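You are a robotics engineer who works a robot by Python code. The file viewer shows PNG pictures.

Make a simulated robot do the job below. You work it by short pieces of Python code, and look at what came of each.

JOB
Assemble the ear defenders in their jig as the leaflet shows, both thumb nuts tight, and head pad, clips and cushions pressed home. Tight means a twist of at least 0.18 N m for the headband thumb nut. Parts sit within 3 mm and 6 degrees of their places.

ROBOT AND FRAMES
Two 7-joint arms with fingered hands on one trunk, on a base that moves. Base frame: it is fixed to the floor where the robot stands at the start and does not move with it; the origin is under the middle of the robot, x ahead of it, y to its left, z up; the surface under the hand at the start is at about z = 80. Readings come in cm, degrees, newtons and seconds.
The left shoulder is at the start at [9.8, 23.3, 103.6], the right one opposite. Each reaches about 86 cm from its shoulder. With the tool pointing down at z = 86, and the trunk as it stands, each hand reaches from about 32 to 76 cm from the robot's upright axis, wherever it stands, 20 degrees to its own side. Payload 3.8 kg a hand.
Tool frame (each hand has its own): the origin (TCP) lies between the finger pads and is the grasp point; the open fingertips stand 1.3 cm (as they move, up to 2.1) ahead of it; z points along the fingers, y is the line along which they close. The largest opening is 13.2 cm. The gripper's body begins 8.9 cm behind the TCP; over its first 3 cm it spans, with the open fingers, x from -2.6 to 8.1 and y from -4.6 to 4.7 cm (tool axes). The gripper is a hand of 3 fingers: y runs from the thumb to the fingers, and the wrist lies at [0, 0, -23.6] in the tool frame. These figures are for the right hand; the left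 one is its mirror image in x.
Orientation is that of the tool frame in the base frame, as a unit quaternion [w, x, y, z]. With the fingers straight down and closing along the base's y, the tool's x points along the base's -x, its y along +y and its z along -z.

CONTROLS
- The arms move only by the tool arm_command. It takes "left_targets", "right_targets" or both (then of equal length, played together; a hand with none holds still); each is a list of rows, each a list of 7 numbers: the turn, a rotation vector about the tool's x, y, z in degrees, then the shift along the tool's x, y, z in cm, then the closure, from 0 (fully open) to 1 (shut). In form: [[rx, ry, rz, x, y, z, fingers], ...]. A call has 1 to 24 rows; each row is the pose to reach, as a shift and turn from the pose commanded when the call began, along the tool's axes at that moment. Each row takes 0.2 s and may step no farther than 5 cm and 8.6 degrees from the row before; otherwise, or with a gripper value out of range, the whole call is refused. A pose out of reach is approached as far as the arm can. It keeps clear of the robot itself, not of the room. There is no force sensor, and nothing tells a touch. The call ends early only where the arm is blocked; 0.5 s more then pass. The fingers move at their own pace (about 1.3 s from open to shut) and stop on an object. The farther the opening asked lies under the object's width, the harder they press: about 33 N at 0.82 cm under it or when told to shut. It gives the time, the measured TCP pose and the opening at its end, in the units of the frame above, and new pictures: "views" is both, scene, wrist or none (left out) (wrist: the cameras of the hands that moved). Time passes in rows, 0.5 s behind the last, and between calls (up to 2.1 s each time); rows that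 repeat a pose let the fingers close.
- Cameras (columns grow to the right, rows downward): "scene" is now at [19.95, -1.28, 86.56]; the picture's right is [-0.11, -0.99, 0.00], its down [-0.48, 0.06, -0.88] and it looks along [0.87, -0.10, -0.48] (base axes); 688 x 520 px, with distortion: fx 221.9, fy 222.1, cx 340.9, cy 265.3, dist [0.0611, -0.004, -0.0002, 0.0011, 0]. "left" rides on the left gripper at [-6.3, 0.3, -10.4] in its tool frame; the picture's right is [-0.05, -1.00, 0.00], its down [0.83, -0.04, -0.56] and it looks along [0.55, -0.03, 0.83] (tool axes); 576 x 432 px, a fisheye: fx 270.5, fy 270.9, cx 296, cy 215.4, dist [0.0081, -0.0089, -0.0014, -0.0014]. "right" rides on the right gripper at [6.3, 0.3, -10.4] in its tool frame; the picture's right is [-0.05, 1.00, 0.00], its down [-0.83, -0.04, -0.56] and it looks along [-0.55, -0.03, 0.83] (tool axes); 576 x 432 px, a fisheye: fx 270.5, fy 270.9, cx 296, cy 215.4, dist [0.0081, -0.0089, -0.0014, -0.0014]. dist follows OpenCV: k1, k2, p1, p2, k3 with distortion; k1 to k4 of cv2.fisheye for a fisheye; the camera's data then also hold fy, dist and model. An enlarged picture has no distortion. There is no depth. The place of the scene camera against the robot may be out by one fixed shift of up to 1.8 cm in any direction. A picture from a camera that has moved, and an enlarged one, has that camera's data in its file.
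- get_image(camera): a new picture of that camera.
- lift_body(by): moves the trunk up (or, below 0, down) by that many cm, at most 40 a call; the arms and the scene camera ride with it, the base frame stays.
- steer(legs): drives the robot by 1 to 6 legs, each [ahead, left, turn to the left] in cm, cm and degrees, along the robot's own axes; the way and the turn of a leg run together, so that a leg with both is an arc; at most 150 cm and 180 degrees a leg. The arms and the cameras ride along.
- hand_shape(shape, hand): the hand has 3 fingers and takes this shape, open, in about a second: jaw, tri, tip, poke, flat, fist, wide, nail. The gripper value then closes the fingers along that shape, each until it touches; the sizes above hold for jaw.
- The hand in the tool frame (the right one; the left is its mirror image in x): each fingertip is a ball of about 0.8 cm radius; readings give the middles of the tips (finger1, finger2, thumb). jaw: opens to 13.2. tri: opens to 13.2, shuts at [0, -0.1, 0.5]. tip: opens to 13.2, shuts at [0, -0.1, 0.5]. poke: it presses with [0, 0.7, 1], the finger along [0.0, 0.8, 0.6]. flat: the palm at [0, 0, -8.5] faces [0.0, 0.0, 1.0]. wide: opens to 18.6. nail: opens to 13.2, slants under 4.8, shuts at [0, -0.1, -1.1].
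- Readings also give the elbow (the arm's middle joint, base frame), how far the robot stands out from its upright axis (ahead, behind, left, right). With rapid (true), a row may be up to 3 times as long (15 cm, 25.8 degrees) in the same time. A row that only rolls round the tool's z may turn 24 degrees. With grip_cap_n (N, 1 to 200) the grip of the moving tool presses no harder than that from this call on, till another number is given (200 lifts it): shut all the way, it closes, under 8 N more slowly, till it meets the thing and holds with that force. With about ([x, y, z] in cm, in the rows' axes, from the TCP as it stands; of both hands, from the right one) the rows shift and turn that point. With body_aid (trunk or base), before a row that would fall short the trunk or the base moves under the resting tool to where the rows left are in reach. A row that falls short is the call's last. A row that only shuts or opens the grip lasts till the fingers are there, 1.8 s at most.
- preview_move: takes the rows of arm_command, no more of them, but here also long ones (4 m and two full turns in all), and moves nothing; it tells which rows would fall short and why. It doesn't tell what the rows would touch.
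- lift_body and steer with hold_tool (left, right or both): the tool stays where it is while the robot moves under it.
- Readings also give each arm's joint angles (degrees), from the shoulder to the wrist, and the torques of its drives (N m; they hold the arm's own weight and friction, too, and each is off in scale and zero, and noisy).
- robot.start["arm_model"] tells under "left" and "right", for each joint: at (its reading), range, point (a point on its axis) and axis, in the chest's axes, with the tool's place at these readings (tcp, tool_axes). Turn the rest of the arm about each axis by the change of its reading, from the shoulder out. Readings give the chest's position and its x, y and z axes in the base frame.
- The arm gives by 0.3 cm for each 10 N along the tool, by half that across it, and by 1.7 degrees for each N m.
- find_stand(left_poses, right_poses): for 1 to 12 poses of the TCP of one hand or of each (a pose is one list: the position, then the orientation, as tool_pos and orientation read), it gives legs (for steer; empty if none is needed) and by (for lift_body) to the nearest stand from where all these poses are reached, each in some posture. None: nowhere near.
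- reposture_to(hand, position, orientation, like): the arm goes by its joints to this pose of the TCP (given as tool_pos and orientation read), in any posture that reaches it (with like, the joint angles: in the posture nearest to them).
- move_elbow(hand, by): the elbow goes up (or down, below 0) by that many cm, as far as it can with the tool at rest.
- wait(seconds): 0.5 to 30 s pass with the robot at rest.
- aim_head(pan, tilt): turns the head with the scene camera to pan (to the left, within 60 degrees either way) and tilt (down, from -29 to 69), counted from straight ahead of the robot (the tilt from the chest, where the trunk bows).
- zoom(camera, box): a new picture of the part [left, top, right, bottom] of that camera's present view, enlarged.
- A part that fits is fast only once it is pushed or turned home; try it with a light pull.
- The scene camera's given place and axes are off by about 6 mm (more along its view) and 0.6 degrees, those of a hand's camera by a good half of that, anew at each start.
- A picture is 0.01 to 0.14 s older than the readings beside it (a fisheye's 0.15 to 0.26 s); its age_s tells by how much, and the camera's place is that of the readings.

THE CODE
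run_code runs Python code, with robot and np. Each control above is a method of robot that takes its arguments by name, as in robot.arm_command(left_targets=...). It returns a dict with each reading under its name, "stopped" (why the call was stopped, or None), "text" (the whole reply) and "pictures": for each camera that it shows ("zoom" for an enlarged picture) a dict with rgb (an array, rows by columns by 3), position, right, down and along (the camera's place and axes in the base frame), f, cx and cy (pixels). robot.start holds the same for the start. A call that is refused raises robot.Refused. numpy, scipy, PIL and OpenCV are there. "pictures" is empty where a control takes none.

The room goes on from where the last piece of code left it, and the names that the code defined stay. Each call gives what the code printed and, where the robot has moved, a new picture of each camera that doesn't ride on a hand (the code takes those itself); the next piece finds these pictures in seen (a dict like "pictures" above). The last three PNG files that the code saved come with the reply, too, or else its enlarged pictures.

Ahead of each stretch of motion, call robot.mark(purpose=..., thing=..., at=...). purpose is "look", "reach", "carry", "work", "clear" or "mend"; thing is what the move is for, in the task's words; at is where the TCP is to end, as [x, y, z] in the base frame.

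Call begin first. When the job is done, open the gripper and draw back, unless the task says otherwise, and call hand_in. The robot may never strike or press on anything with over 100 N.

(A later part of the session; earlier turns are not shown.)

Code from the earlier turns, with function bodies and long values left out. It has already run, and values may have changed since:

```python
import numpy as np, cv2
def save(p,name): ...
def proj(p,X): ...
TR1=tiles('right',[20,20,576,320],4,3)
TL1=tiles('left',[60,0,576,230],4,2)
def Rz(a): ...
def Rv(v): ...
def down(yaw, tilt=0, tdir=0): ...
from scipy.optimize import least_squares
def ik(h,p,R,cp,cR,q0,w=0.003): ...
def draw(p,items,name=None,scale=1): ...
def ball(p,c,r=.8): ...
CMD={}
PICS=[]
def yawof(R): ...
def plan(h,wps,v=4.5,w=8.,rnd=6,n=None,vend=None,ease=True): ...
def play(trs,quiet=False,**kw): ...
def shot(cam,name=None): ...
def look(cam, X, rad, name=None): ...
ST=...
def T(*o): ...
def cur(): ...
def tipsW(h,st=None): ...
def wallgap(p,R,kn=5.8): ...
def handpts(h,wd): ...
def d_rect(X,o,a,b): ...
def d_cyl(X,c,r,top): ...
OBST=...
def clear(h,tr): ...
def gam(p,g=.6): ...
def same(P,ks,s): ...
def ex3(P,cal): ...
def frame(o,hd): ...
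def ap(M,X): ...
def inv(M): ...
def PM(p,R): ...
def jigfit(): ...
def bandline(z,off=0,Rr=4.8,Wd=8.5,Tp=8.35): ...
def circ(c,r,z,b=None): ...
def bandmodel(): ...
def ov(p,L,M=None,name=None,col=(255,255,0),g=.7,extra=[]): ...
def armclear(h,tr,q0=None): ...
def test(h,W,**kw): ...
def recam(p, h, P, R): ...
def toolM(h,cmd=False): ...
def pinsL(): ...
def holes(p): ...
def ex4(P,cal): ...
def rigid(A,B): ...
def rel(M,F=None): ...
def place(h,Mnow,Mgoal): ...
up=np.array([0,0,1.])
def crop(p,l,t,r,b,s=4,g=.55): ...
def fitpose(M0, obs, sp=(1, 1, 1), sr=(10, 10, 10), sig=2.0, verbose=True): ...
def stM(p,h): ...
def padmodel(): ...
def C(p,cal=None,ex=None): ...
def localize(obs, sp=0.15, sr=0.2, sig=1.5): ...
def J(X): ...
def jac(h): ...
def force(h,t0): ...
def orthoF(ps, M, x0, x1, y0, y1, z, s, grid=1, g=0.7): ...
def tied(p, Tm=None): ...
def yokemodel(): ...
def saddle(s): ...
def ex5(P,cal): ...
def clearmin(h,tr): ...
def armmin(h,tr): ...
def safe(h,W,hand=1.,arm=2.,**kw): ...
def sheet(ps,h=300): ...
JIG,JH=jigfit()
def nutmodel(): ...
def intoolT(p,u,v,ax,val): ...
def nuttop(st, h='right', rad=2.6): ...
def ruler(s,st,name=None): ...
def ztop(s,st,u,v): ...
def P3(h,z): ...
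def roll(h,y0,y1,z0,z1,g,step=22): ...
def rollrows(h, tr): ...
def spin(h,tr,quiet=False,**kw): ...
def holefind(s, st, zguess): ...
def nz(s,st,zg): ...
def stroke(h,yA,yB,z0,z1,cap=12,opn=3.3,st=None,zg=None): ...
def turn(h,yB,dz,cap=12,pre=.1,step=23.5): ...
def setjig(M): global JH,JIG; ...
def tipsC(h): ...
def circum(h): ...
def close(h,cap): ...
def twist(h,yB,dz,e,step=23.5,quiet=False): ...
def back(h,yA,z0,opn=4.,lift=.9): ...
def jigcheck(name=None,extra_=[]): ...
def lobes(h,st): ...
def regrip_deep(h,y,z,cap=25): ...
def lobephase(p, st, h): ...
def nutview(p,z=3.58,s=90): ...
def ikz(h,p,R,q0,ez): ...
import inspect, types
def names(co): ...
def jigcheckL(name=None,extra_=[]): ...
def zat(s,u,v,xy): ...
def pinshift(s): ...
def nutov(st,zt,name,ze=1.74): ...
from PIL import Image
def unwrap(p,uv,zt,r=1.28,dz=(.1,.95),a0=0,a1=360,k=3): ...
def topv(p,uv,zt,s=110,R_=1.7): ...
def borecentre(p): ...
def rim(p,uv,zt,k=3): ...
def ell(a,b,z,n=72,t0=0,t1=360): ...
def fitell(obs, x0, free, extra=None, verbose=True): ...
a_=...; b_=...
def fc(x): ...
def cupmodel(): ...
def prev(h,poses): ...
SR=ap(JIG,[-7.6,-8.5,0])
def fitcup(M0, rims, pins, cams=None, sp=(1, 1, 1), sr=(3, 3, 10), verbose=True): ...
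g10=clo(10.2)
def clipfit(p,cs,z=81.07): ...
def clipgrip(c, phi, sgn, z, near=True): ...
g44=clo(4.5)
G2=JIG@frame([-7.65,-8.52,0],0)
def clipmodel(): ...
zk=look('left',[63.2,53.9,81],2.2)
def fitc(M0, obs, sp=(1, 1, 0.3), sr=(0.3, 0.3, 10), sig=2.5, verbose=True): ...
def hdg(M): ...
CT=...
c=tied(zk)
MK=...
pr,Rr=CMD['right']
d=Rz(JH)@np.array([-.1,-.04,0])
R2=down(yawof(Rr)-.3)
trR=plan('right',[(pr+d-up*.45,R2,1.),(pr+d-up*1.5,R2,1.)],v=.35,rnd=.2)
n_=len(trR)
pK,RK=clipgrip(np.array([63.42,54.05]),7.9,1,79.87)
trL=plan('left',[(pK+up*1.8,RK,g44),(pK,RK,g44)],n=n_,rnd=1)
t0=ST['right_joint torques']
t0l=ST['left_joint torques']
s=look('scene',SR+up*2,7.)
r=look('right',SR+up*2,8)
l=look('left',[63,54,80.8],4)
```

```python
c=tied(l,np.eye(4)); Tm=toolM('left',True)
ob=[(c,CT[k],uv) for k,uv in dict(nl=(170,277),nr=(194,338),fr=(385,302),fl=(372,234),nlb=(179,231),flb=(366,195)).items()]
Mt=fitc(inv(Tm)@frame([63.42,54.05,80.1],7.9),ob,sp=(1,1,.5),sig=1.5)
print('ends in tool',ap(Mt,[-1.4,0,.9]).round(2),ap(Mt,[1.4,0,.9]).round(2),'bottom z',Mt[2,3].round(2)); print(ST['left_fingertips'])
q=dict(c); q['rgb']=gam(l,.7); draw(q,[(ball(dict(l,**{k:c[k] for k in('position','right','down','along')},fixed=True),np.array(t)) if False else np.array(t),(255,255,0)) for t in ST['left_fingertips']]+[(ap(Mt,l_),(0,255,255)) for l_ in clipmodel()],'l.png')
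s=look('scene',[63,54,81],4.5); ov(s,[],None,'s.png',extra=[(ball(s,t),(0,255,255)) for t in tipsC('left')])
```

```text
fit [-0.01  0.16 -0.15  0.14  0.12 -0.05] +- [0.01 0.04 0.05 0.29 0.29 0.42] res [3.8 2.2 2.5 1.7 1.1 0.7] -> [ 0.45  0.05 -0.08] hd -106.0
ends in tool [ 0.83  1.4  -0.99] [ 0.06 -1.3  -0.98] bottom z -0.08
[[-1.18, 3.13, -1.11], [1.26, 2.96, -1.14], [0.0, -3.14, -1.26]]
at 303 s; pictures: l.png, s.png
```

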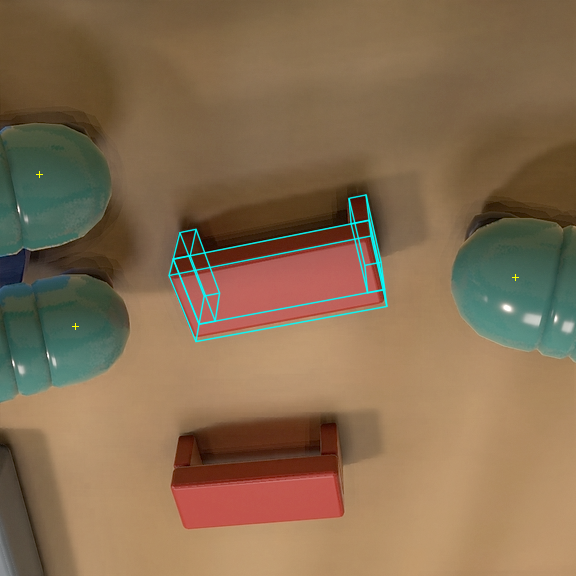

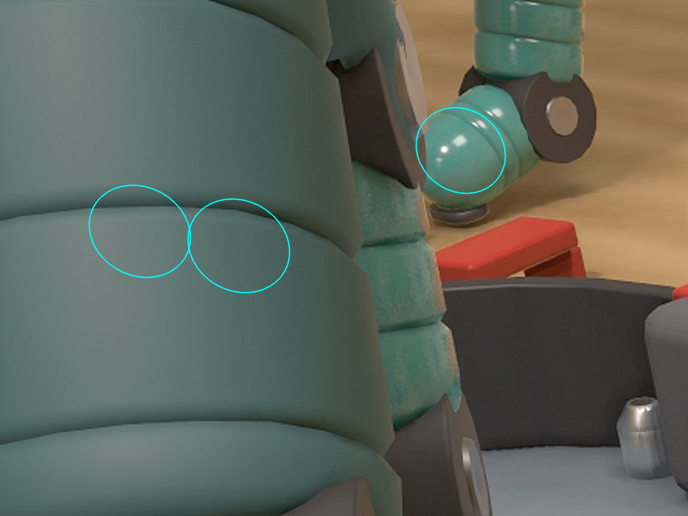

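```python
pl,Rl=CMD['left']; pr,Rr=CMD['right']; p1=pl+Rl@np.array([-.15,0,.2])
robot.mark(purpose='clear',thing='ear cup',at=(pr+up*4.5).tolist())
play({'left':[(p1,Rl,g44),(p1,Rl,g44),(p1,Rl,1.),(p1,Rl,1.),(p1,Rl,1.),(p1,Rl,1.)],'right':[(pr,Rr,g10),(pr+up*.1,Rr,g10),(pr+up*1.5,Rr,g10),(pr+up*3.5,Rr,g10),(pr+up*4.5,Rr,g10),(pr+up*4.5,Rr,g10)]},grip_cap_n=8)
print(ST['left_fingertips'])
r=look('right',SR+up*2,8); save(gam(r,.7),'r.png')
l=look('left',[63,54,80.8],4); save(gam(l,.7),'l.png')
s=look('scene',SR+up*2,7.); ov(s,cupmodel(),G2,'s.png',col=(255,0,0))
```

```text
left [63.41 54.85 79.76] yaw 81.7 z [-0.    -0.003 -1.   ] w 2.22 | off [-0.12  0.06  0.09] [-0.16  0.01 -0.18]
   q [86.4, 79.7, -78.5, 70.7, -80.8, 72.7, 6.6] tq [10.3, 8.81, 6.61, -1.05, -0.07, -0.09, -0.15] elb [35.16, 59.63, 111.82]
right [37.13 29.08 89.28] yaw 126.2 z [-0.001 -0.002 -1.   ] w 10.04 | off [0.08 0.02 0.07] [-0.1   0.05  0.09]
   q [112.4, 2.3, -68.3, 86.5, 84.7, -96.2, -114.2] tq [17.59, 1.4, 8.36, 0.66, 0.1, -0.01, 0.14] elb [40.28, -0.51, 109.74]
   t 304.6 base [4.88, 12.04, -4.7] chest [7.42, 11.62, 111.26] out [62.4, 28.0, 56.9, 31.7] stopped None
[[-1.26, 1.59, -1.06], [1.22, 2.01, -1.14], [-0.03, -2.37, -1.18]]
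at 305 s; pictures: scene, r.png, l.png, s.png
```

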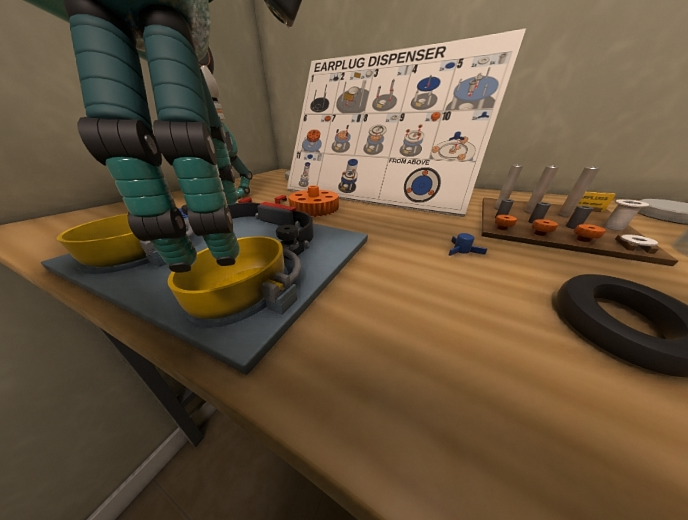

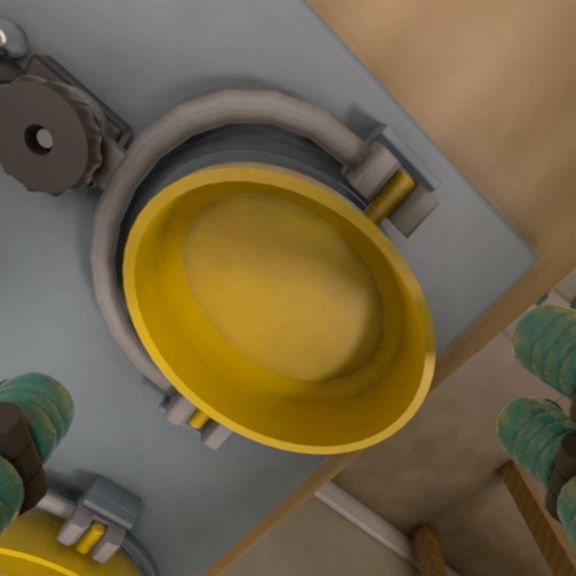

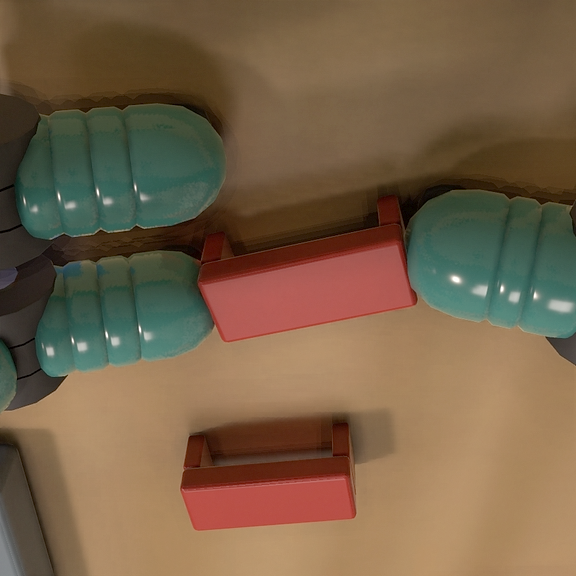

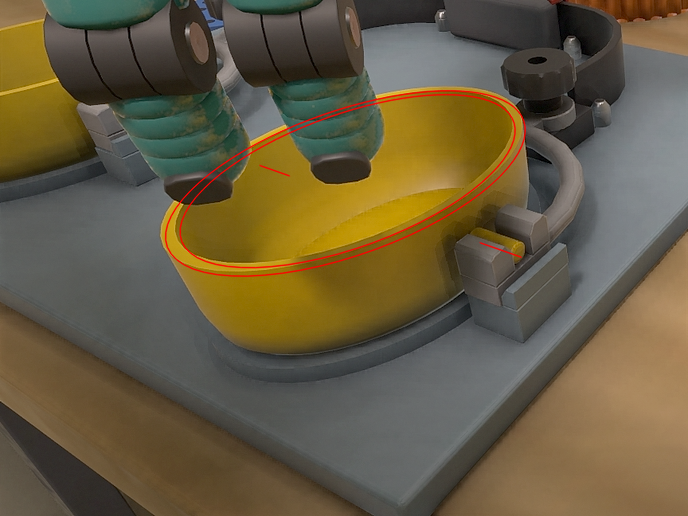

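```python
lf=shot('left'); save(gam(lf,.7),'lf.png')
full=[p_ for p_ in PICS if p_['f']<300]
for i,p_ in enumerate(PICS):
    if p_['f']<300 and (i==0 or p_['st']['t']<120): 
        key=(p_['cam'],p_['st']['t'])
        if key!=globals().get('_lk'): print(i,p_['cam'],p_['st']['t'],np.round(p_['position']).tolist(),np.round(p_['along'],1).tolist(),end=' | ')
        _lk=key
print(type(TL1),type(TR1))
```

```text
0 left 6 [49.0, 25.0, 132.0] [-0.6, -0.0, -0.8] | 2 right 6 [31.0, -4.0, 129.0] [0.6, -0.0, -0.8] | 4 scene 6 [20.0, 6.0, 105.0] [0.7, 0.5, -0.5] | 9 scene 9.7 [22.0, 17.0, 90.0] [0.4, 0.7, -0.5] | 12 left 9.7 [40.0, 47.0, 121.0] [-0.5, -0.3, -0.8] | 14 right 9.7 [38.0, 13.0, 117.0] [0.5, 0.2, -0.8] | 16 left 9.7 [40.0, 47.0, 121.0] [-0.5, -0.3, -0.8] | 17 right 9.7 [38.0, 13.0, 117.0] [0.5, 0.2, -0.8] | 20 right 13.2 [83.0, -5.0, 100.0] [0.3, -0.5, -0.8] | 23 left 13.2 [40.0, 47.0, 121.0] [-0.5, -0.3, -0.8] | 25 right 13.2 [83.0, -5.0, 100.0] [0.3, -0.5, -0.8] | 27 right 14.7 [83.0, -2.0, 90.0] [0.4, -0.6, -0.7] | 32 right 16.7 [84.0, 1.0, 93.0] [0.2, -0.3, -0.9] | 34 right 18.2 [84.0, 1.0, 93.0] [0.2, -0.3, -0.9] | 36 right 21.3 [47.0, 16.0, 109.0] [0.2, -0.3, -0.9] | 39 scene 24.7 [27.0, 22.0, 95.0] [0.7, 0.4, -0.5] | 43 left 24.7 [59.0, 38.0, 125.0] [-0.6, 0.0, -0.8] | 52 left 27.1 [66.0, 58.0, 100.0] [-0.2, 0.5, -0.8] | 56 left 28.5 [67.0, 61.0, 92.0] [-0.3, 0.5, -0.8] | 60 scene 28.5 [27.0, 22.0, 94.0] [0.7, 0.4, -0.5] | 62 left 28.5 [67.0, 61.0, 92.0] [-0.3, 0.5, -0.8] | 63 left 30.0 [67.0, 60.0, 92.0] [-0.3, 0.5, -0.8] | 65 scene 30.0 [27.0, 22.0, 94.0] [0.7, 0.4, -0.5] | 67 left 33.5 [45.0, 23.0, 95.0] [0.5, 0.2, -0.8] | 69 scene 33.5 [27.0, 22.0, 95.0] [0.7, 0.4, -0.5] | 75 left 34.9 [45.0, 23.0, 93.0] [0.5, 0.3, -0.8] | 77 scene 34.9 [27.0, 22.0, 95.0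] [0.7, 0.4, -0.5] | 79 right 34.9 [48.0, 8.0, 113.0] [0.0, -0.3, -0.9] | 83 scene 41.7 [27.0, 22.0, 95.0] [0.7, 0.4, -0.5] | 85 right 41.7 [54.0, 37.0, 98.0] [-0.0, -0.3, -0.9] | 90 scene 43.3 [27.0, 22.0, 95.0] [0.7, 0.4, -0.5] | 92 right 43.3 [54.0, 37.0, 96.0] [-0.0, -0.3, -0.9] | 94 scene 44.7 [27.0, 22.0, 95.0] [0.7, 0.4, -0.5] | 96 right 44.7 [54.0, 37.0, 94.0] [-0.0, -0.3, -0.9] | 99 scene 45.2 [27.0, 22.0, 95.0] [0.7, 0.4, -0.5] | 101 scene 46.3 [27.0, 22.0, 95.0] [0.7, 0.4, -0.5] | 103 scene 52.8 [27.0, 22.0, 95.0] [0.7, 0.4, -0.5] | 105 left 56.0 [73.0, 59.0, 98.0] [0.1, -0.5, -0.8] | 108 scene 56.0 [27.0, 22.0, 95.0] [0.7, 0.4, -0.5] | 111 right 56.0 [58.0, 16.0, 102.0] [0.2, 0.5, -0.8] | 115 left 60.0 [77.0, 51.0, 90.0] [-0.4, 0.3, -0.8] | 117 scene 60.0 [27.0, 22.0, 95.0] [0.7, 0.4, -0.5] | 119 left 60.0 [77.0, 51.0, 90.0] [-0.4, 0.3, -0.8] | 120 left 60.5 [77.0, 51.0, 90.0] [-0.4, 0.3, -0.8] | 123 scene 60.5 [27.0, 22.0, 95.0] [0.7, 0.4, -0.5] | 125 scene 61.1 [27.0, 22.0, 95.0] [0.7, 0.4, -0.5] | 127 left 61.1 [77.0, 51.0, 90.0] [-0.4, 0.3, -0.8] | 129 left 61.8 [77.0, 51.0, 90.0] [-0.4, 0.3, -0.8] | 131 left 63.6 [76.0, 51.0, 93.0] [-0.4, 0.3, -0.8] | 133 scene 63.6 [27.0, 22.0, 95.0] [0.7, 0.4, -0.5] | 138 left 67.1 [49.0, 42.0, 94.0] [-0.5, -0.2, -0.8] | 141 scene 67.1 [27.0, 22.0, 95.0] [0.7, 0.4, -0.5] | 148 left 68.1 [49.0, 43.0, 94.0] [-0.5, -0.3, -0.8] | 150 scene 68.1 [27.0, 22.0, 95.0] [0.7, 0.4, -0.5] | 153 left 69.8 [49.0, 43.0, 92.0] [-0.5, -0.3, -0.8] | 155 scene 69.8 [27.0, 22.0, 95.0] [0.7, 0.4, -0.5] | 162 scene 74.0 [27.0, 22.0, 95.0] [0.7, 0.4, -0.5] | 164 left 74.0 [46.0, 59.0, 100.0] [0.3, -0.4, -0.8] | 170 right 74.0 [58.0, 16.0, 102.0] [0.2, 0.5, -0.8] | 176 right 77.2 [57.0, 17.0, 90.0] [0.4, 0.4, -0.8] | 178 scene 77.2 [27.0, 22.0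, 95.0] [0.7, 0.4, -0.5] | 180 right 79.7 [57.0, 17.0, 93.0] [0.4, 0.4, -0.8] | 182 scene 79.7 [27.0, 22.0, 95.0] [0.7, 0.4, -0.5] | 184 right 83.2 [38.0, 35.0, 95.0] [0.3, -0.4, -0.8] | 187 scene 83.2 [27.0, 22.0, 95.0] [0.7, 0.4, -0.5] | 193 scene 84.5 [27.0, 22.0, 95.0] [0.7, 0.4, -0.5] | 195 right 84.5 [38.0, 35.0, 94.0] [0.3, -0.4, -0.8] | 197 scene 85.6 [27.0, 22.0, 95.0] [0.7, 0.4, -0.5] | 199 scene 87.5 [26.0, 8.0, 97.0] [0.7, -0.7, -0.4] | 208 scene 95.0 [28.0, 20.0, 95.0] [0.8, 0.3, -0.5] | 210 right 95.0 [49.0, -16.0, 100.0] [-0.1, 0.6, -0.8] | 215 right 98.0 [50.0, -18.0, 92.0] [-0.1, 0.5, -0.8] | 217 right 99.7 [50.0, -18.0, 92.0] [-0.1, 0.5, -0.8] | 219 right 102.9 [51.0, 24.0, 97.0] [-0.5, 0.1, -0.8] | 221 scene 102.9 [28.0, 20.0, 95.0] [0.8, 0.3, -0.5] | 226 scene 104.3 [28.0, 20.0, 95.0] [0.8, 0.3, -0.5] | 228 right 104.3 [51.0, 24.0, 96.0] [-0.5, 0.1, -0.8] | 230 scene 105.0 [28.0, 20.0, 95.0] [0.8, 0.3, -0.5] | 232 scene 105.8 [28.0, 20.0, 95.0] [0.8, 0.3, -0.5] | 234 right 107.6 [51.0, 24.0, 96.0] [-0.5, 0.1, -0.8] | 236 scene 107.6 [28.0, 20.0, 95.0] [0.8, 0.3, -0.5] | 238 scene 108.9 [28.0, 20.0, 95.0] [0.8, 0.3, -0.5] | 240 scene 111.1 [28.0, 20.0, 95.0] [0.8, 0.3, -0.5] | 242 scene 113.1 [28.0, 20.0, 95.0] [0.8, 0.3, -0.5] | <class 'list'> <class 'list'>
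at 305 s; pictures: lf.png
```

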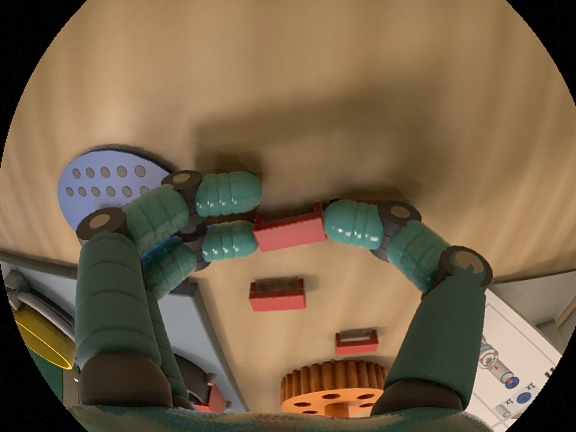

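```python
def big(i,k=1.6): return cv2.resize(np.asarray(gam(PICS[i],.7)).astype('uint8'),None,fx=k,fy=k,interpolation=cv2.INTER_CUBIC)
Image.fromarray(big(2,1.8)).save('a.png'); Image.fromarray(big(20,1.8)).save('b.png'); Image.fromarray(big(199,1.6)).save('c.png')
print(list(robot.start['pictures'].keys()))
```

```text
['scene', 'right', 'left']
at 305 s; pictures: a.png, b.png, c.png
```

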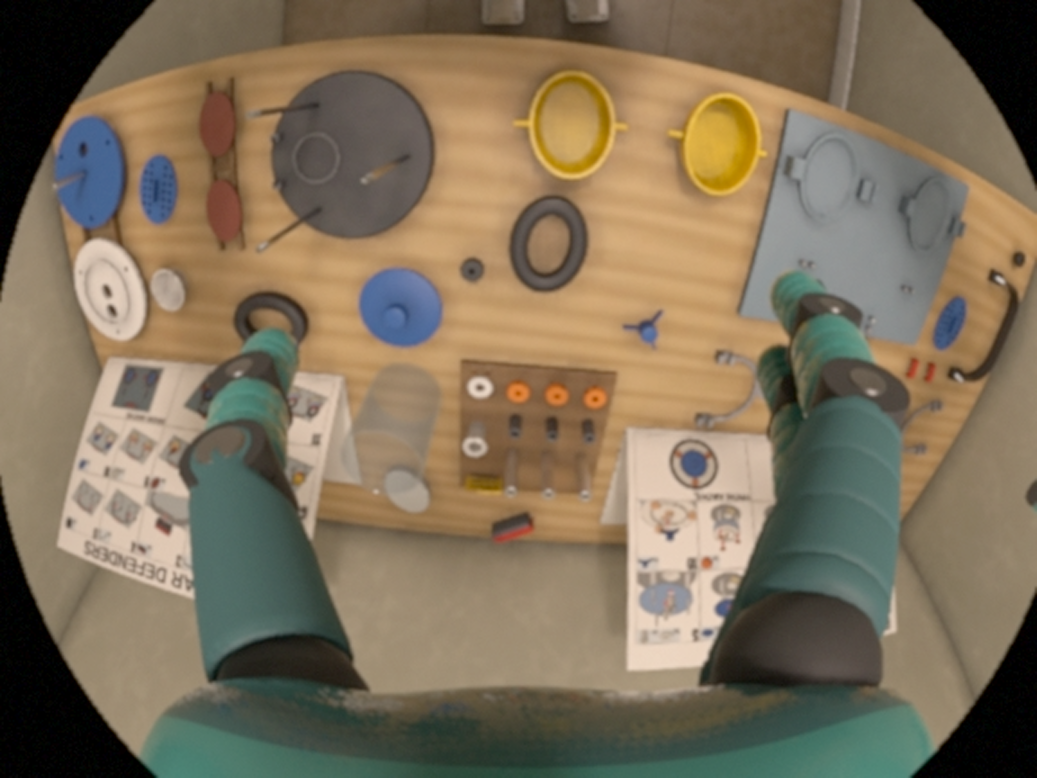

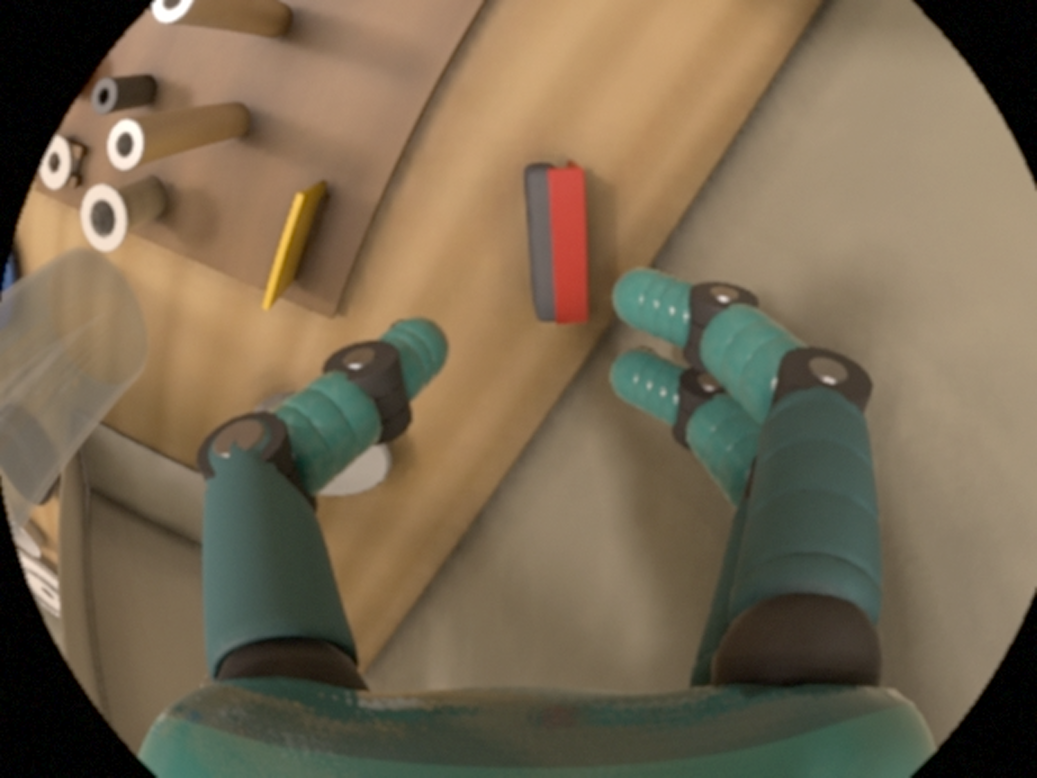

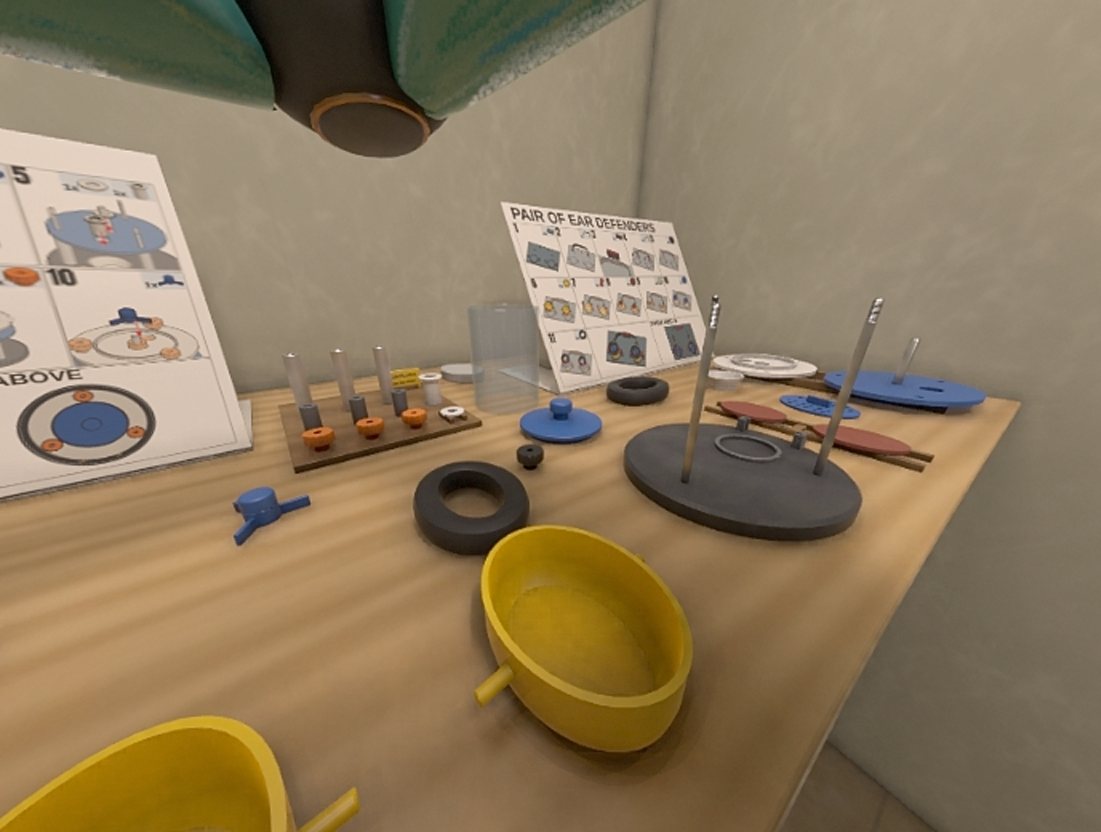

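```python
xs=np.arange(10,110,.25); ys=np.arange(-80,85,.25); GX,GY=np.meshgrid(xs,ys,indexing='ij'); GP=np.c_[GX.ravel(),GY.ravel(),np.full(GX.size,80.)]
def cover(pics):
    seen=np.zeros(len(GP),int); red=np.zeros(len(GP),int)
    for p_ in pics:
        c=C(p_); d=GP-np.array(c['position']); dist=np.linalg.norm(d,axis=1); ca=d@np.array(c['along'])/dist
        ok=(ca>.25)&(p_['f']/dist*np.sqrt(np.abs(d[:,2])/dist)>2.2); i=np.where(ok)[0]
        if not len(i): continue
        uv=proj(c,GP[i]); H_,W_=np.asarray(p_['rgb']).shape[:2]; m=(uv[:,0]>1)&(uv[:,0]<W_-2)&(uv[:,1]>1)&(uv[:,1]<H_-2); i=i[m]; uv=uv[m].round().astype(int)
        hsv=cv2.cvtColor(np.asarray(p_['rgb']).astype('uint8'),cv2.COLOR_RGB2HSV)[uv[:,1],uv[:,0]].astype(int)
        seen[i[(hsv[:,0]>=11)&(hsv[:,0]<=19)&(hsv[:,1]>85)&(hsv[:,1]<190)&(hsv[:,2]>70)]]+=1
        red[i[((hsv[:,0]<=4)|(hsv[:,0]>=176))&(hsv[:,1]>120)&(hsv[:,2]>60)]]+=1
    return seen.reshape(GX.shape),red.reshape(GX.shape)
al=[p_ for p_ in PICS]+[p_ for p_ in TL1+TR1 if 'cam' in p_]
uniq={}
for p_ in al: uniq[(p_['cam'],p_['st']['t'],round(p_['f']),round(p_['cx']),round(p_['cy']),tuple(np.round(p_['along'],2)))]=p_
print(len(uniq)); SEEN,RED=cover(list(uniq.values()))
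def covimg():
    im=np.zeros(GX.shape+(3,),'uint8'); im[SEEN>0]=(150,130,90); im[SEEN>2]=(210,190,150); im[(RED>0)&(SEEN==0)]=(255,0,0)
    im=cv2.resize(im[::-1,::-1].copy(),None,fx=2,fy=2,interpolation=cv2.INTER_NEAREST)
    for x in range(20,110,10): v=int((110-x)*8); cv2.line(im,(0,v),(im.shape[1],v),(0,90,255),1); cv2.putText(im,str(x),(2,v-2),0,.45,(0,255,255),1)
    for y in range(-70,90,10): u=int((85-y)*8); cv2.line(im,(u,0),(u,im.shape[0]),(0,90,255),1); cv2.putText(im,str(y),(u+2,12),0,.45,(0,255,255),1)
    Image.fromarray(im).save('cov.png')
covimg()
```

```text
488
at 305 s; pictures: cov.png
```

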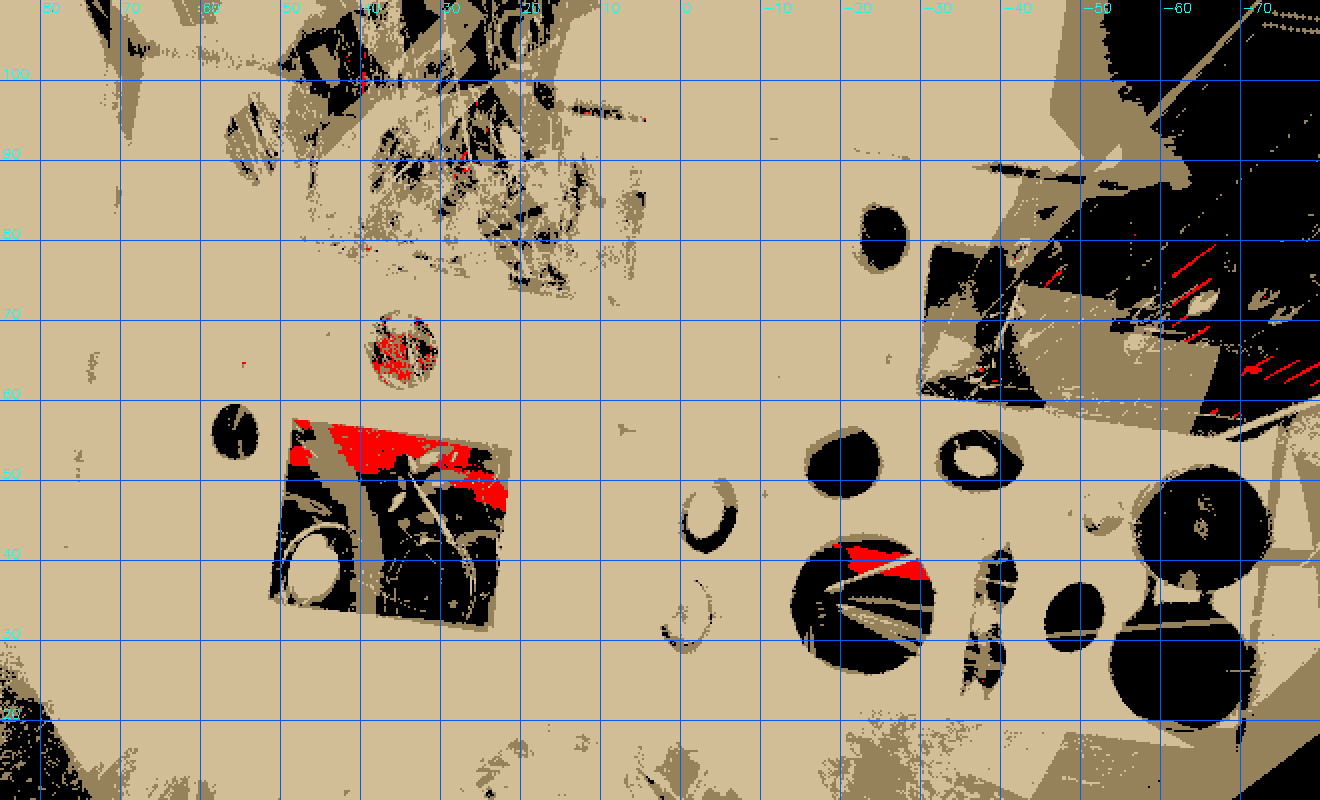

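```python
Image.fromarray(big(105,1.8)).save('a.png'); Image.fromarray(big(111,1.8)).save('b.png'); Image.fromarray(big(43,1.8)).save('c.png')
```

```text
at 305 s; pictures: a.png, b.png, c.png
```

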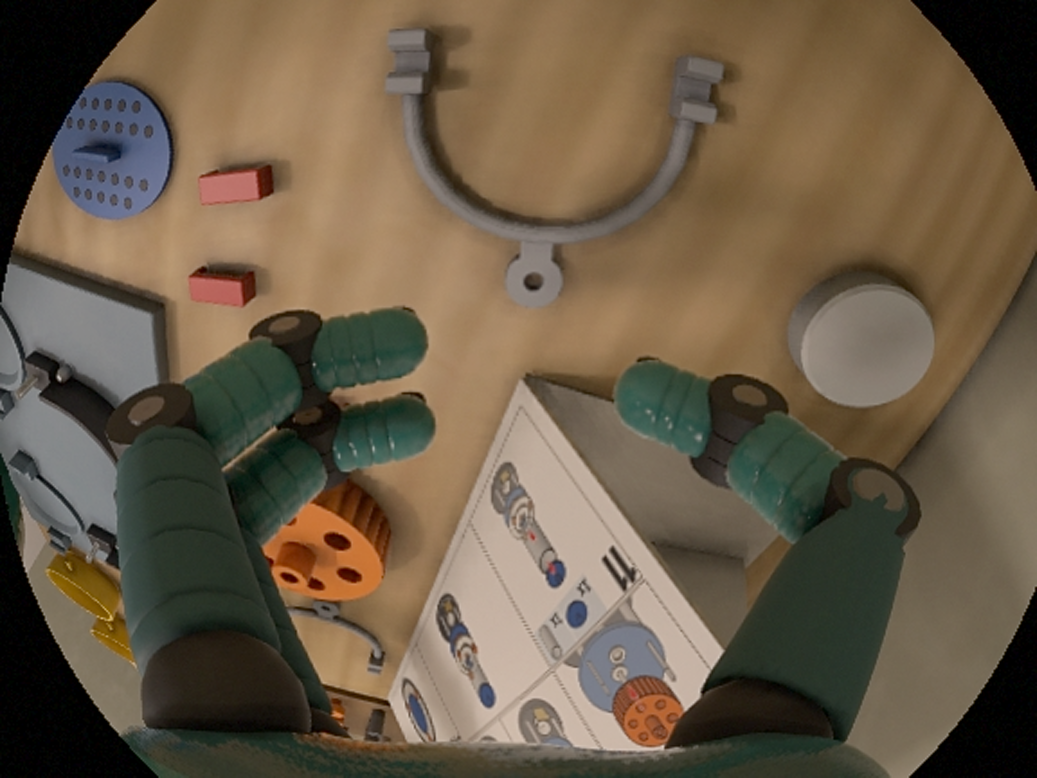

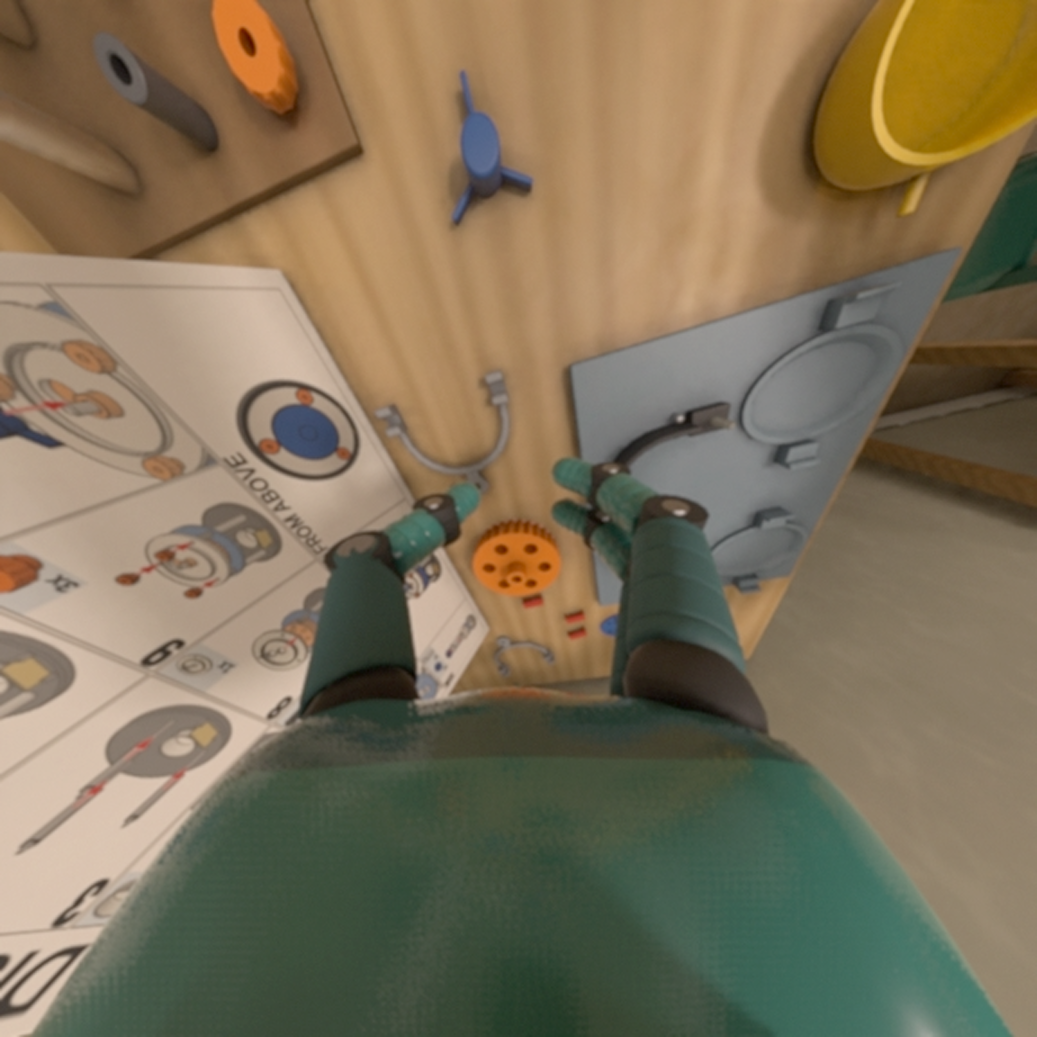

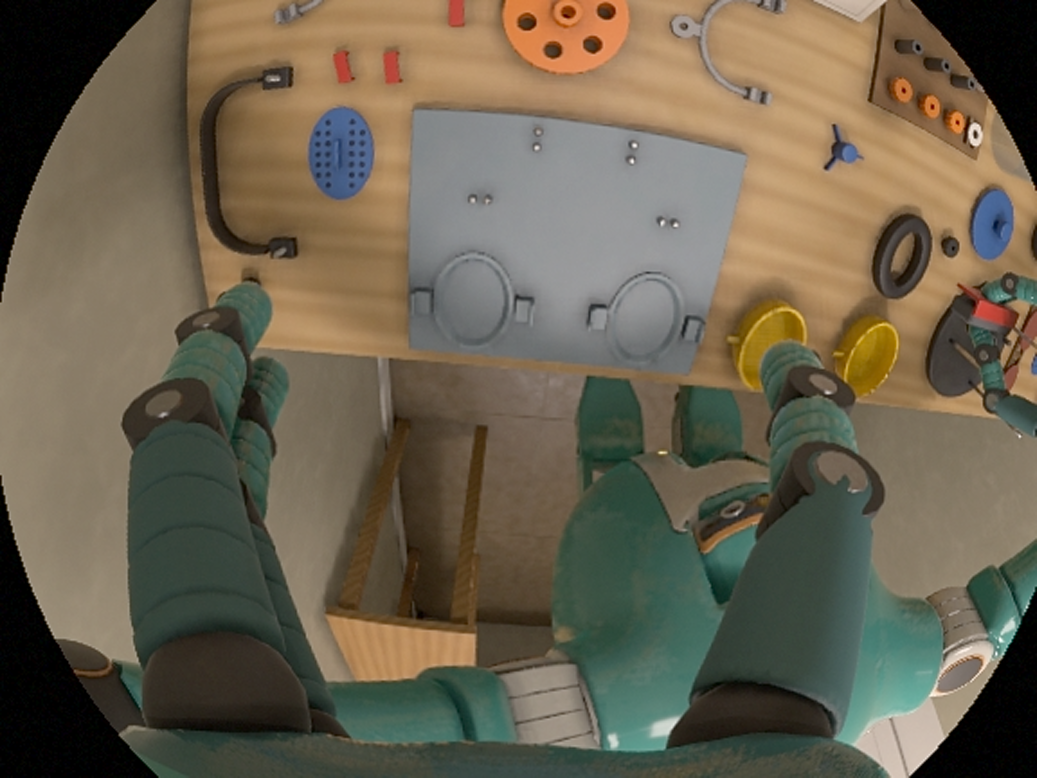

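```python
Image.fromarray(big(0,1.8)).save('a.png'); Image.fromarray(big(12,1.8)).save('b.png')
sp=robot.start['pictures']
Image.fromarray(np.hstack([cv2.resize(np.asarray(sp[k]['rgb']).astype('uint8'),(576,432)) for k in('left','right')])).save('c.png')
```

```text
at 305 s; pictures: a.png, b.png, c.png
```

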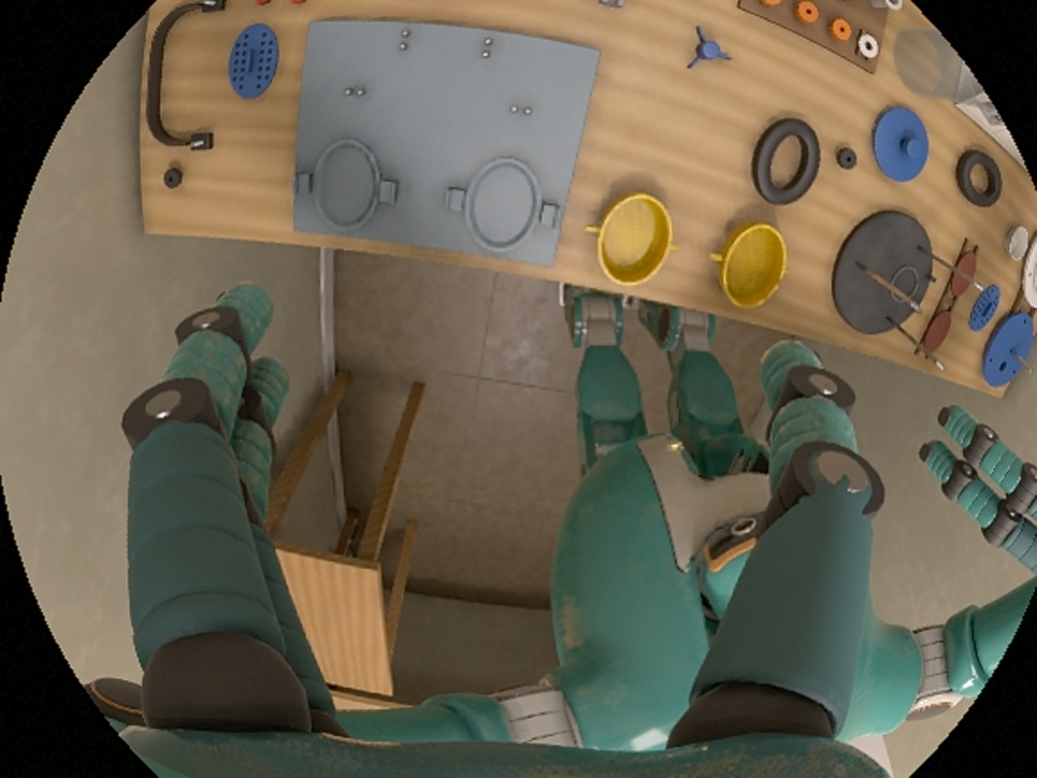

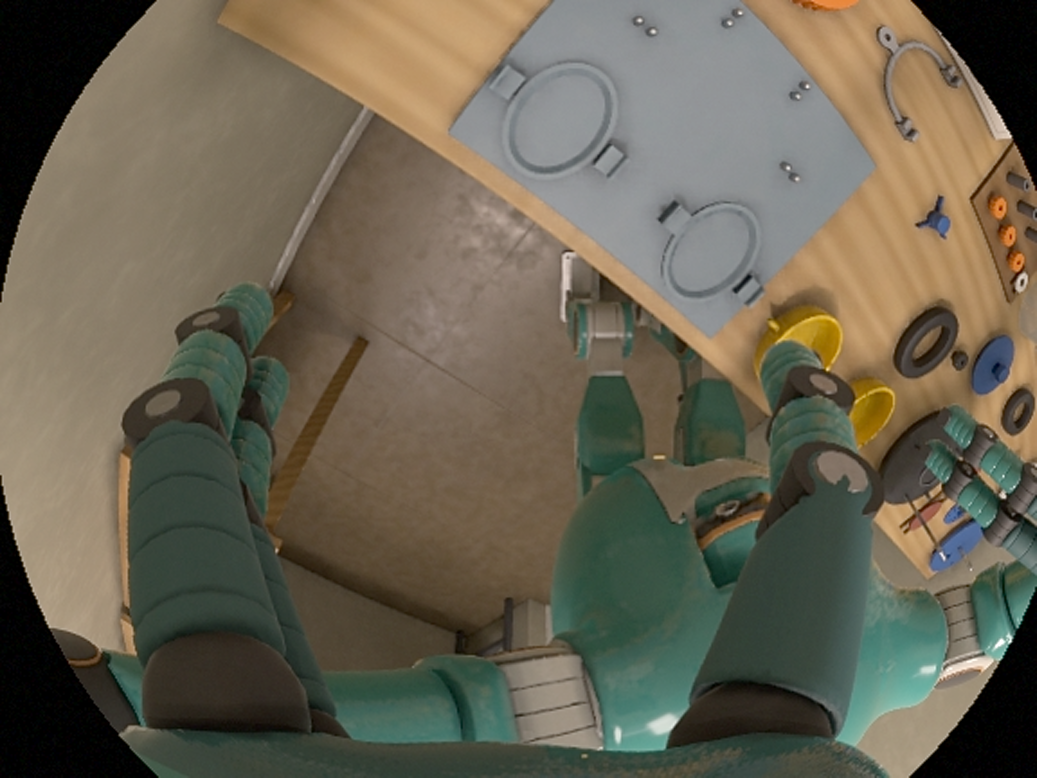

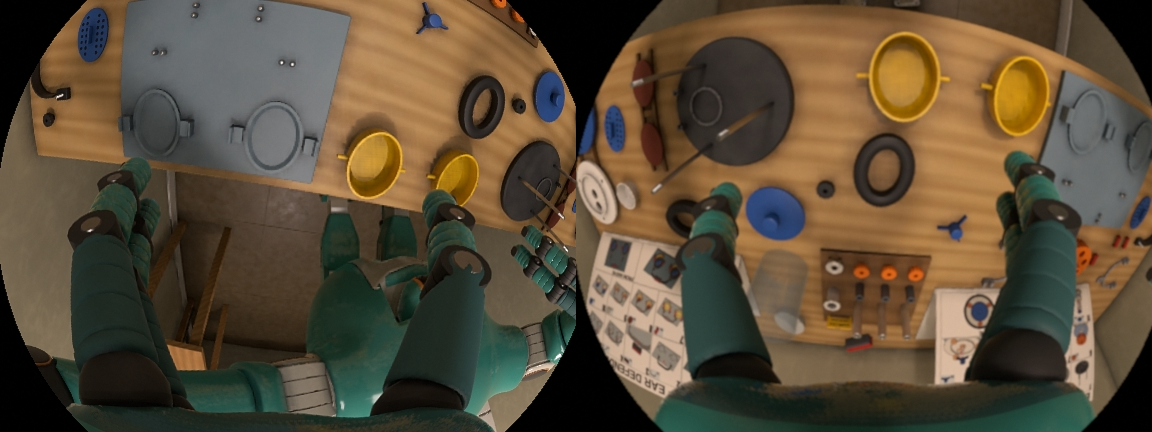

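```python
c=tied(l,np.eye(4))
ob=[(c,CT[k],uv) for k,uv in dict(nl=(199,283),nr=(224,343),fr=(418,303),fl=(404,240),nlb=(207,234),flb=(396,196)).items()]
KT=fitc(Mt,ob,sp=(1,1,.2),sr=(3,3,10),sig=1.5)
SAD={'Lo':JIG@frame([-7.56,8.52+4.67,1.95],0),'Li':JIG@frame([-7.56,8.52-4.67,1.95],0),'Ri':JIG@frame([-7.69,-8.46+4.67,1.95],0),'Ro':JIG@frame([-7.69,-8.46-4.67,1.95],0)}
def flatT(h,KT):
    M=toolM(h,True)@KT; return frame(M[:3,3],hdg(M))
pP,RP=place('left',flatT('left',KT),frame(SAD['Lo'][:3,3]+np.array([.2,.05,2.1]),JH)); print(pP,yawof(RP))
pl,Rl=CMD['left']
WL=[(pl+up*3,Rl,1.),(np.array([56,55,86.5]),RP,1.),(pP+np.array([3,1.2,2.]),RP,1.),(pP,RP,1.)]
trL=safe('left',WL,v=4.0); print(len(trL))
def aimR(heading,pitch,roll=0):
    # tool z along heading, pitch degrees below level; the right camera on top
    z=np.array([np.cos(np.radians(heading))*np.cos(np.radians(pitch)),np.sin(np.radians(heading))*np.cos(np.radians(pitch)),-np.sin(np.radians(pitch))]); x=np.array([0,0,1.])-z*z[2]; x/=np.linalg.norm(x); return np.c_[x,np.cross(z,x),z]@Rz(roll)
RLk=aimR(-50,28); pLk=np.array([70,-36,111.])
pr,Rr=CMD['right']
WR=[(pr+np.array([3,-4,4]),Rr,g10),(np.array([56,0,104]),aimR(-52,60),g10),(pLk,RLk,g10)]
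trR=test('right',WR); print(len(trR),armmin('right',trR),clearmin('right',trR)); prev('right',trR)
```

```text
fit [ 0.16 -0.23  0.39  3.22  1.58 -0.23] +- [0.02 0.04 0.05 1.09 0.96 0.75] res [1.8 2.  2.6 0.3 1.1 1.8] -> [ 0.63 -0.17 -0.47] hd -105.8
[39.89365745 51.35741236 84.56989748] 67.59626403016942
9 rows; clear {}
arm {} ikerr 0.00 q end [ 82. 118. -82. 131. -86.  62.  16.] q6/7 range [62.  2.] [76. 16.] elb [ 17.  65. 122.]
9
19 rows; clear {'Rleaf': (3.5, 18, [-0.7, -5.9, 1.3])}
arm {} ikerr 0.00 q end [ 140.   71. -119.   89.   55.  -75. -172.] q6/7 range [-115. -172.] [ -75. -115.] elb [ 30. -33. 128.]
19 (np.float64(13.363247405161719), np.float64(0.0024939897163046842)) 3.5172465299186895
every row is in reach
right fingertips at the last pose, as now bent (base frame): [[66.2, -40.6, 111.8], [65.5, -39.7, 109.6], [74.8, -32.5, 110.8]]
at 305 s; pictures: scene
```

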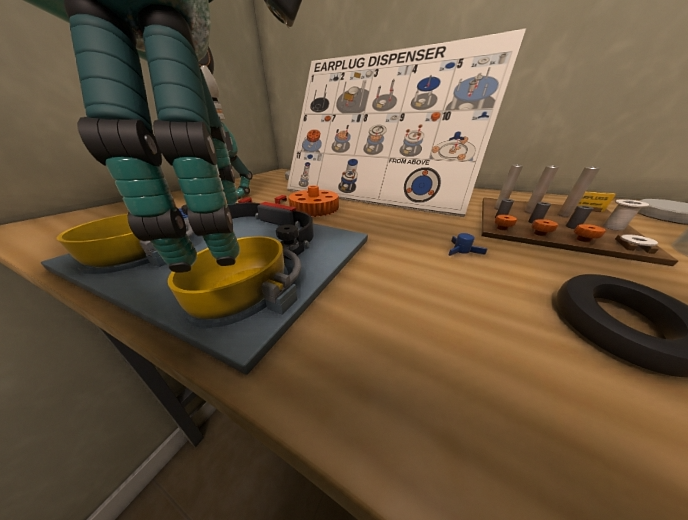

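```python
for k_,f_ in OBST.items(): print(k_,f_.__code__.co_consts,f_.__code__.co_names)
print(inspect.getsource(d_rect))
a_,b_=PICS[2],PICS[199]
for nm,ua,ub in (('top-left',(313,553),(500,201)),('top-right',(57,548),(672,222)),('bot-left',(346,376),(559,392))):
    print(nm,T((a_,ua[0]/1.8,ua[1]/1.8),(b_,ub[0]/1.6,ub[1]/1.6)))
```

```text
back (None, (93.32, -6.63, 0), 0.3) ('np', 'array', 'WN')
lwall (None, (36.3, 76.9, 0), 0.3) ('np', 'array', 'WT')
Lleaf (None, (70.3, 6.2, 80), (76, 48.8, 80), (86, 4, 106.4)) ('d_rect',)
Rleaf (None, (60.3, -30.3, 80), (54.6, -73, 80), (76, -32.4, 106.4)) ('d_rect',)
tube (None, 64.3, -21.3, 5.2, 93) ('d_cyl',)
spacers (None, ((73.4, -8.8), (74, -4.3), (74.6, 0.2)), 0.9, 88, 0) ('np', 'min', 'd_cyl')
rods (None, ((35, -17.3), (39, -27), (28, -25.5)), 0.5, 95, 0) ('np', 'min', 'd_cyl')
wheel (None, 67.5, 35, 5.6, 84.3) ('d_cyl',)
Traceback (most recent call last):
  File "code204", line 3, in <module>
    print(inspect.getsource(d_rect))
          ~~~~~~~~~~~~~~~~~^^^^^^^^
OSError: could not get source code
at 305 s; pictures: none, as the robot has not moved
```

```python
A0,A1,A2=np.array([60.3,-30.3,80]),np.array([54.6,-73,80]),np.array([76,-32.4,106.4])
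def blocked(c,X):
    e1,e2=A1-A0,A2-A0; s_=np.linalg.solve(np.c_[e1,e2,c-X],c-A0); return (-.02<s_[0]<1.02) and (0<s_[1]<1.03) and 0<s_[2]<1
STRIP=np.array([[80,-45,80],[87,-45,80],[77.5,-60,80],[85,-60,80],[76,-72,80],[83,-72,80.]])
rng=np.random.default_rng(1); q0=np.array(ST['right_joint angles']); best=[]
for i in range(6000):
    R=aimR(rng.uniform(-70,10),rng.uniform(10,70),rng.uniform(-130,130)); cam=np.array([rng.uniform(72,86),rng.uniform(-35,0),rng.uniform(95,125)])
    p=cam-R@np.array([6.3,.3,-10.4]); wr=p-R[:,2]*23.6
    if np.linalg.norm(wr-np.array([12.5,-12,113]))>59.5: continue
    al_=R@np.array([-.55,-.03,.83]); rt=R@np.array([-.05,1,0]); dn=R@np.array([-.83,-.04,-.56]); D=STRIP-cam
    ax=np.degrees(np.arctan2(D@rt,D@al_)); ay=np.degrees(np.arctan2(D@dn,D@al_))
    if np.abs(ax).max()>19 or ay.max()>30 or ay.min()<-38: continue
    if any(blocked(cam,X) for X in STRIP): continue
    if clearmin('right',[(p,R,g10)])<4: continue
    q,e_,pts=ik('right',p,R,*cur(),q0)
    if e_>.1: continue
    best.append((np.abs(q-q0).sum()+2*np.linalg.norm(p-CMD['right'][0]),p,R,q,cam))
best.sort(key=lambda t:t[0]); print(len(best))
for b in best[:6]: print(round(b[0]),b[1].round(1),b[2][:,2].round(2),b[2][:,0].round(2),b[3].round(0),b[4].round(0))
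```

```text
31
574 [ 79.3  -9.7 107.1] [ 0.64 -0.1  -0.76] [0.29 0.95 0.12] [ 150.   35. -147.   63.  -49.   37. -128.] [ 75.  -3. 116.]
584 [ 81.9  -7.4 115.2] [ 0.73 -0.14 -0.67] [0.37 0.9  0.21] [ 152.   30. -147.   52.  -48.   41. -120.] [ 77.  -0. 124.]
586 [ 80.3 -10.9 108.2] [ 0.66 -0.09 -0.75] [0.23 0.97 0.08] [ 150.   36. -147.   60.  -47.   37. -135.] [ 75.  -4. 117.]
593 [ 76.9 -14.7 103.1] [ 0.53 -0.2  -0.82] [ 0.22  0.97 -0.09] [ 148.   38. -147.   65.  -53.   43. -137.] [ 73.  -7. 111.]
598 [ 79.3 -11.2 108.1] [ 0.58 -0.38 -0.72] [ 0.39  0.91 -0.17] [ 148.   27. -147.   53.  -60.   53. -123.] [ 76.  -2. 115.]
601 [ 79.2 -14.7 104.7] [ 0.63 -0.12 -0.77] [ 0.05  0.99 -0.12] [ 148.   40. -147.   65.  -54.   35. -147.] [ 73.  -7. 112.]
at 305 s; pictures: none, as the robot has not moved
```

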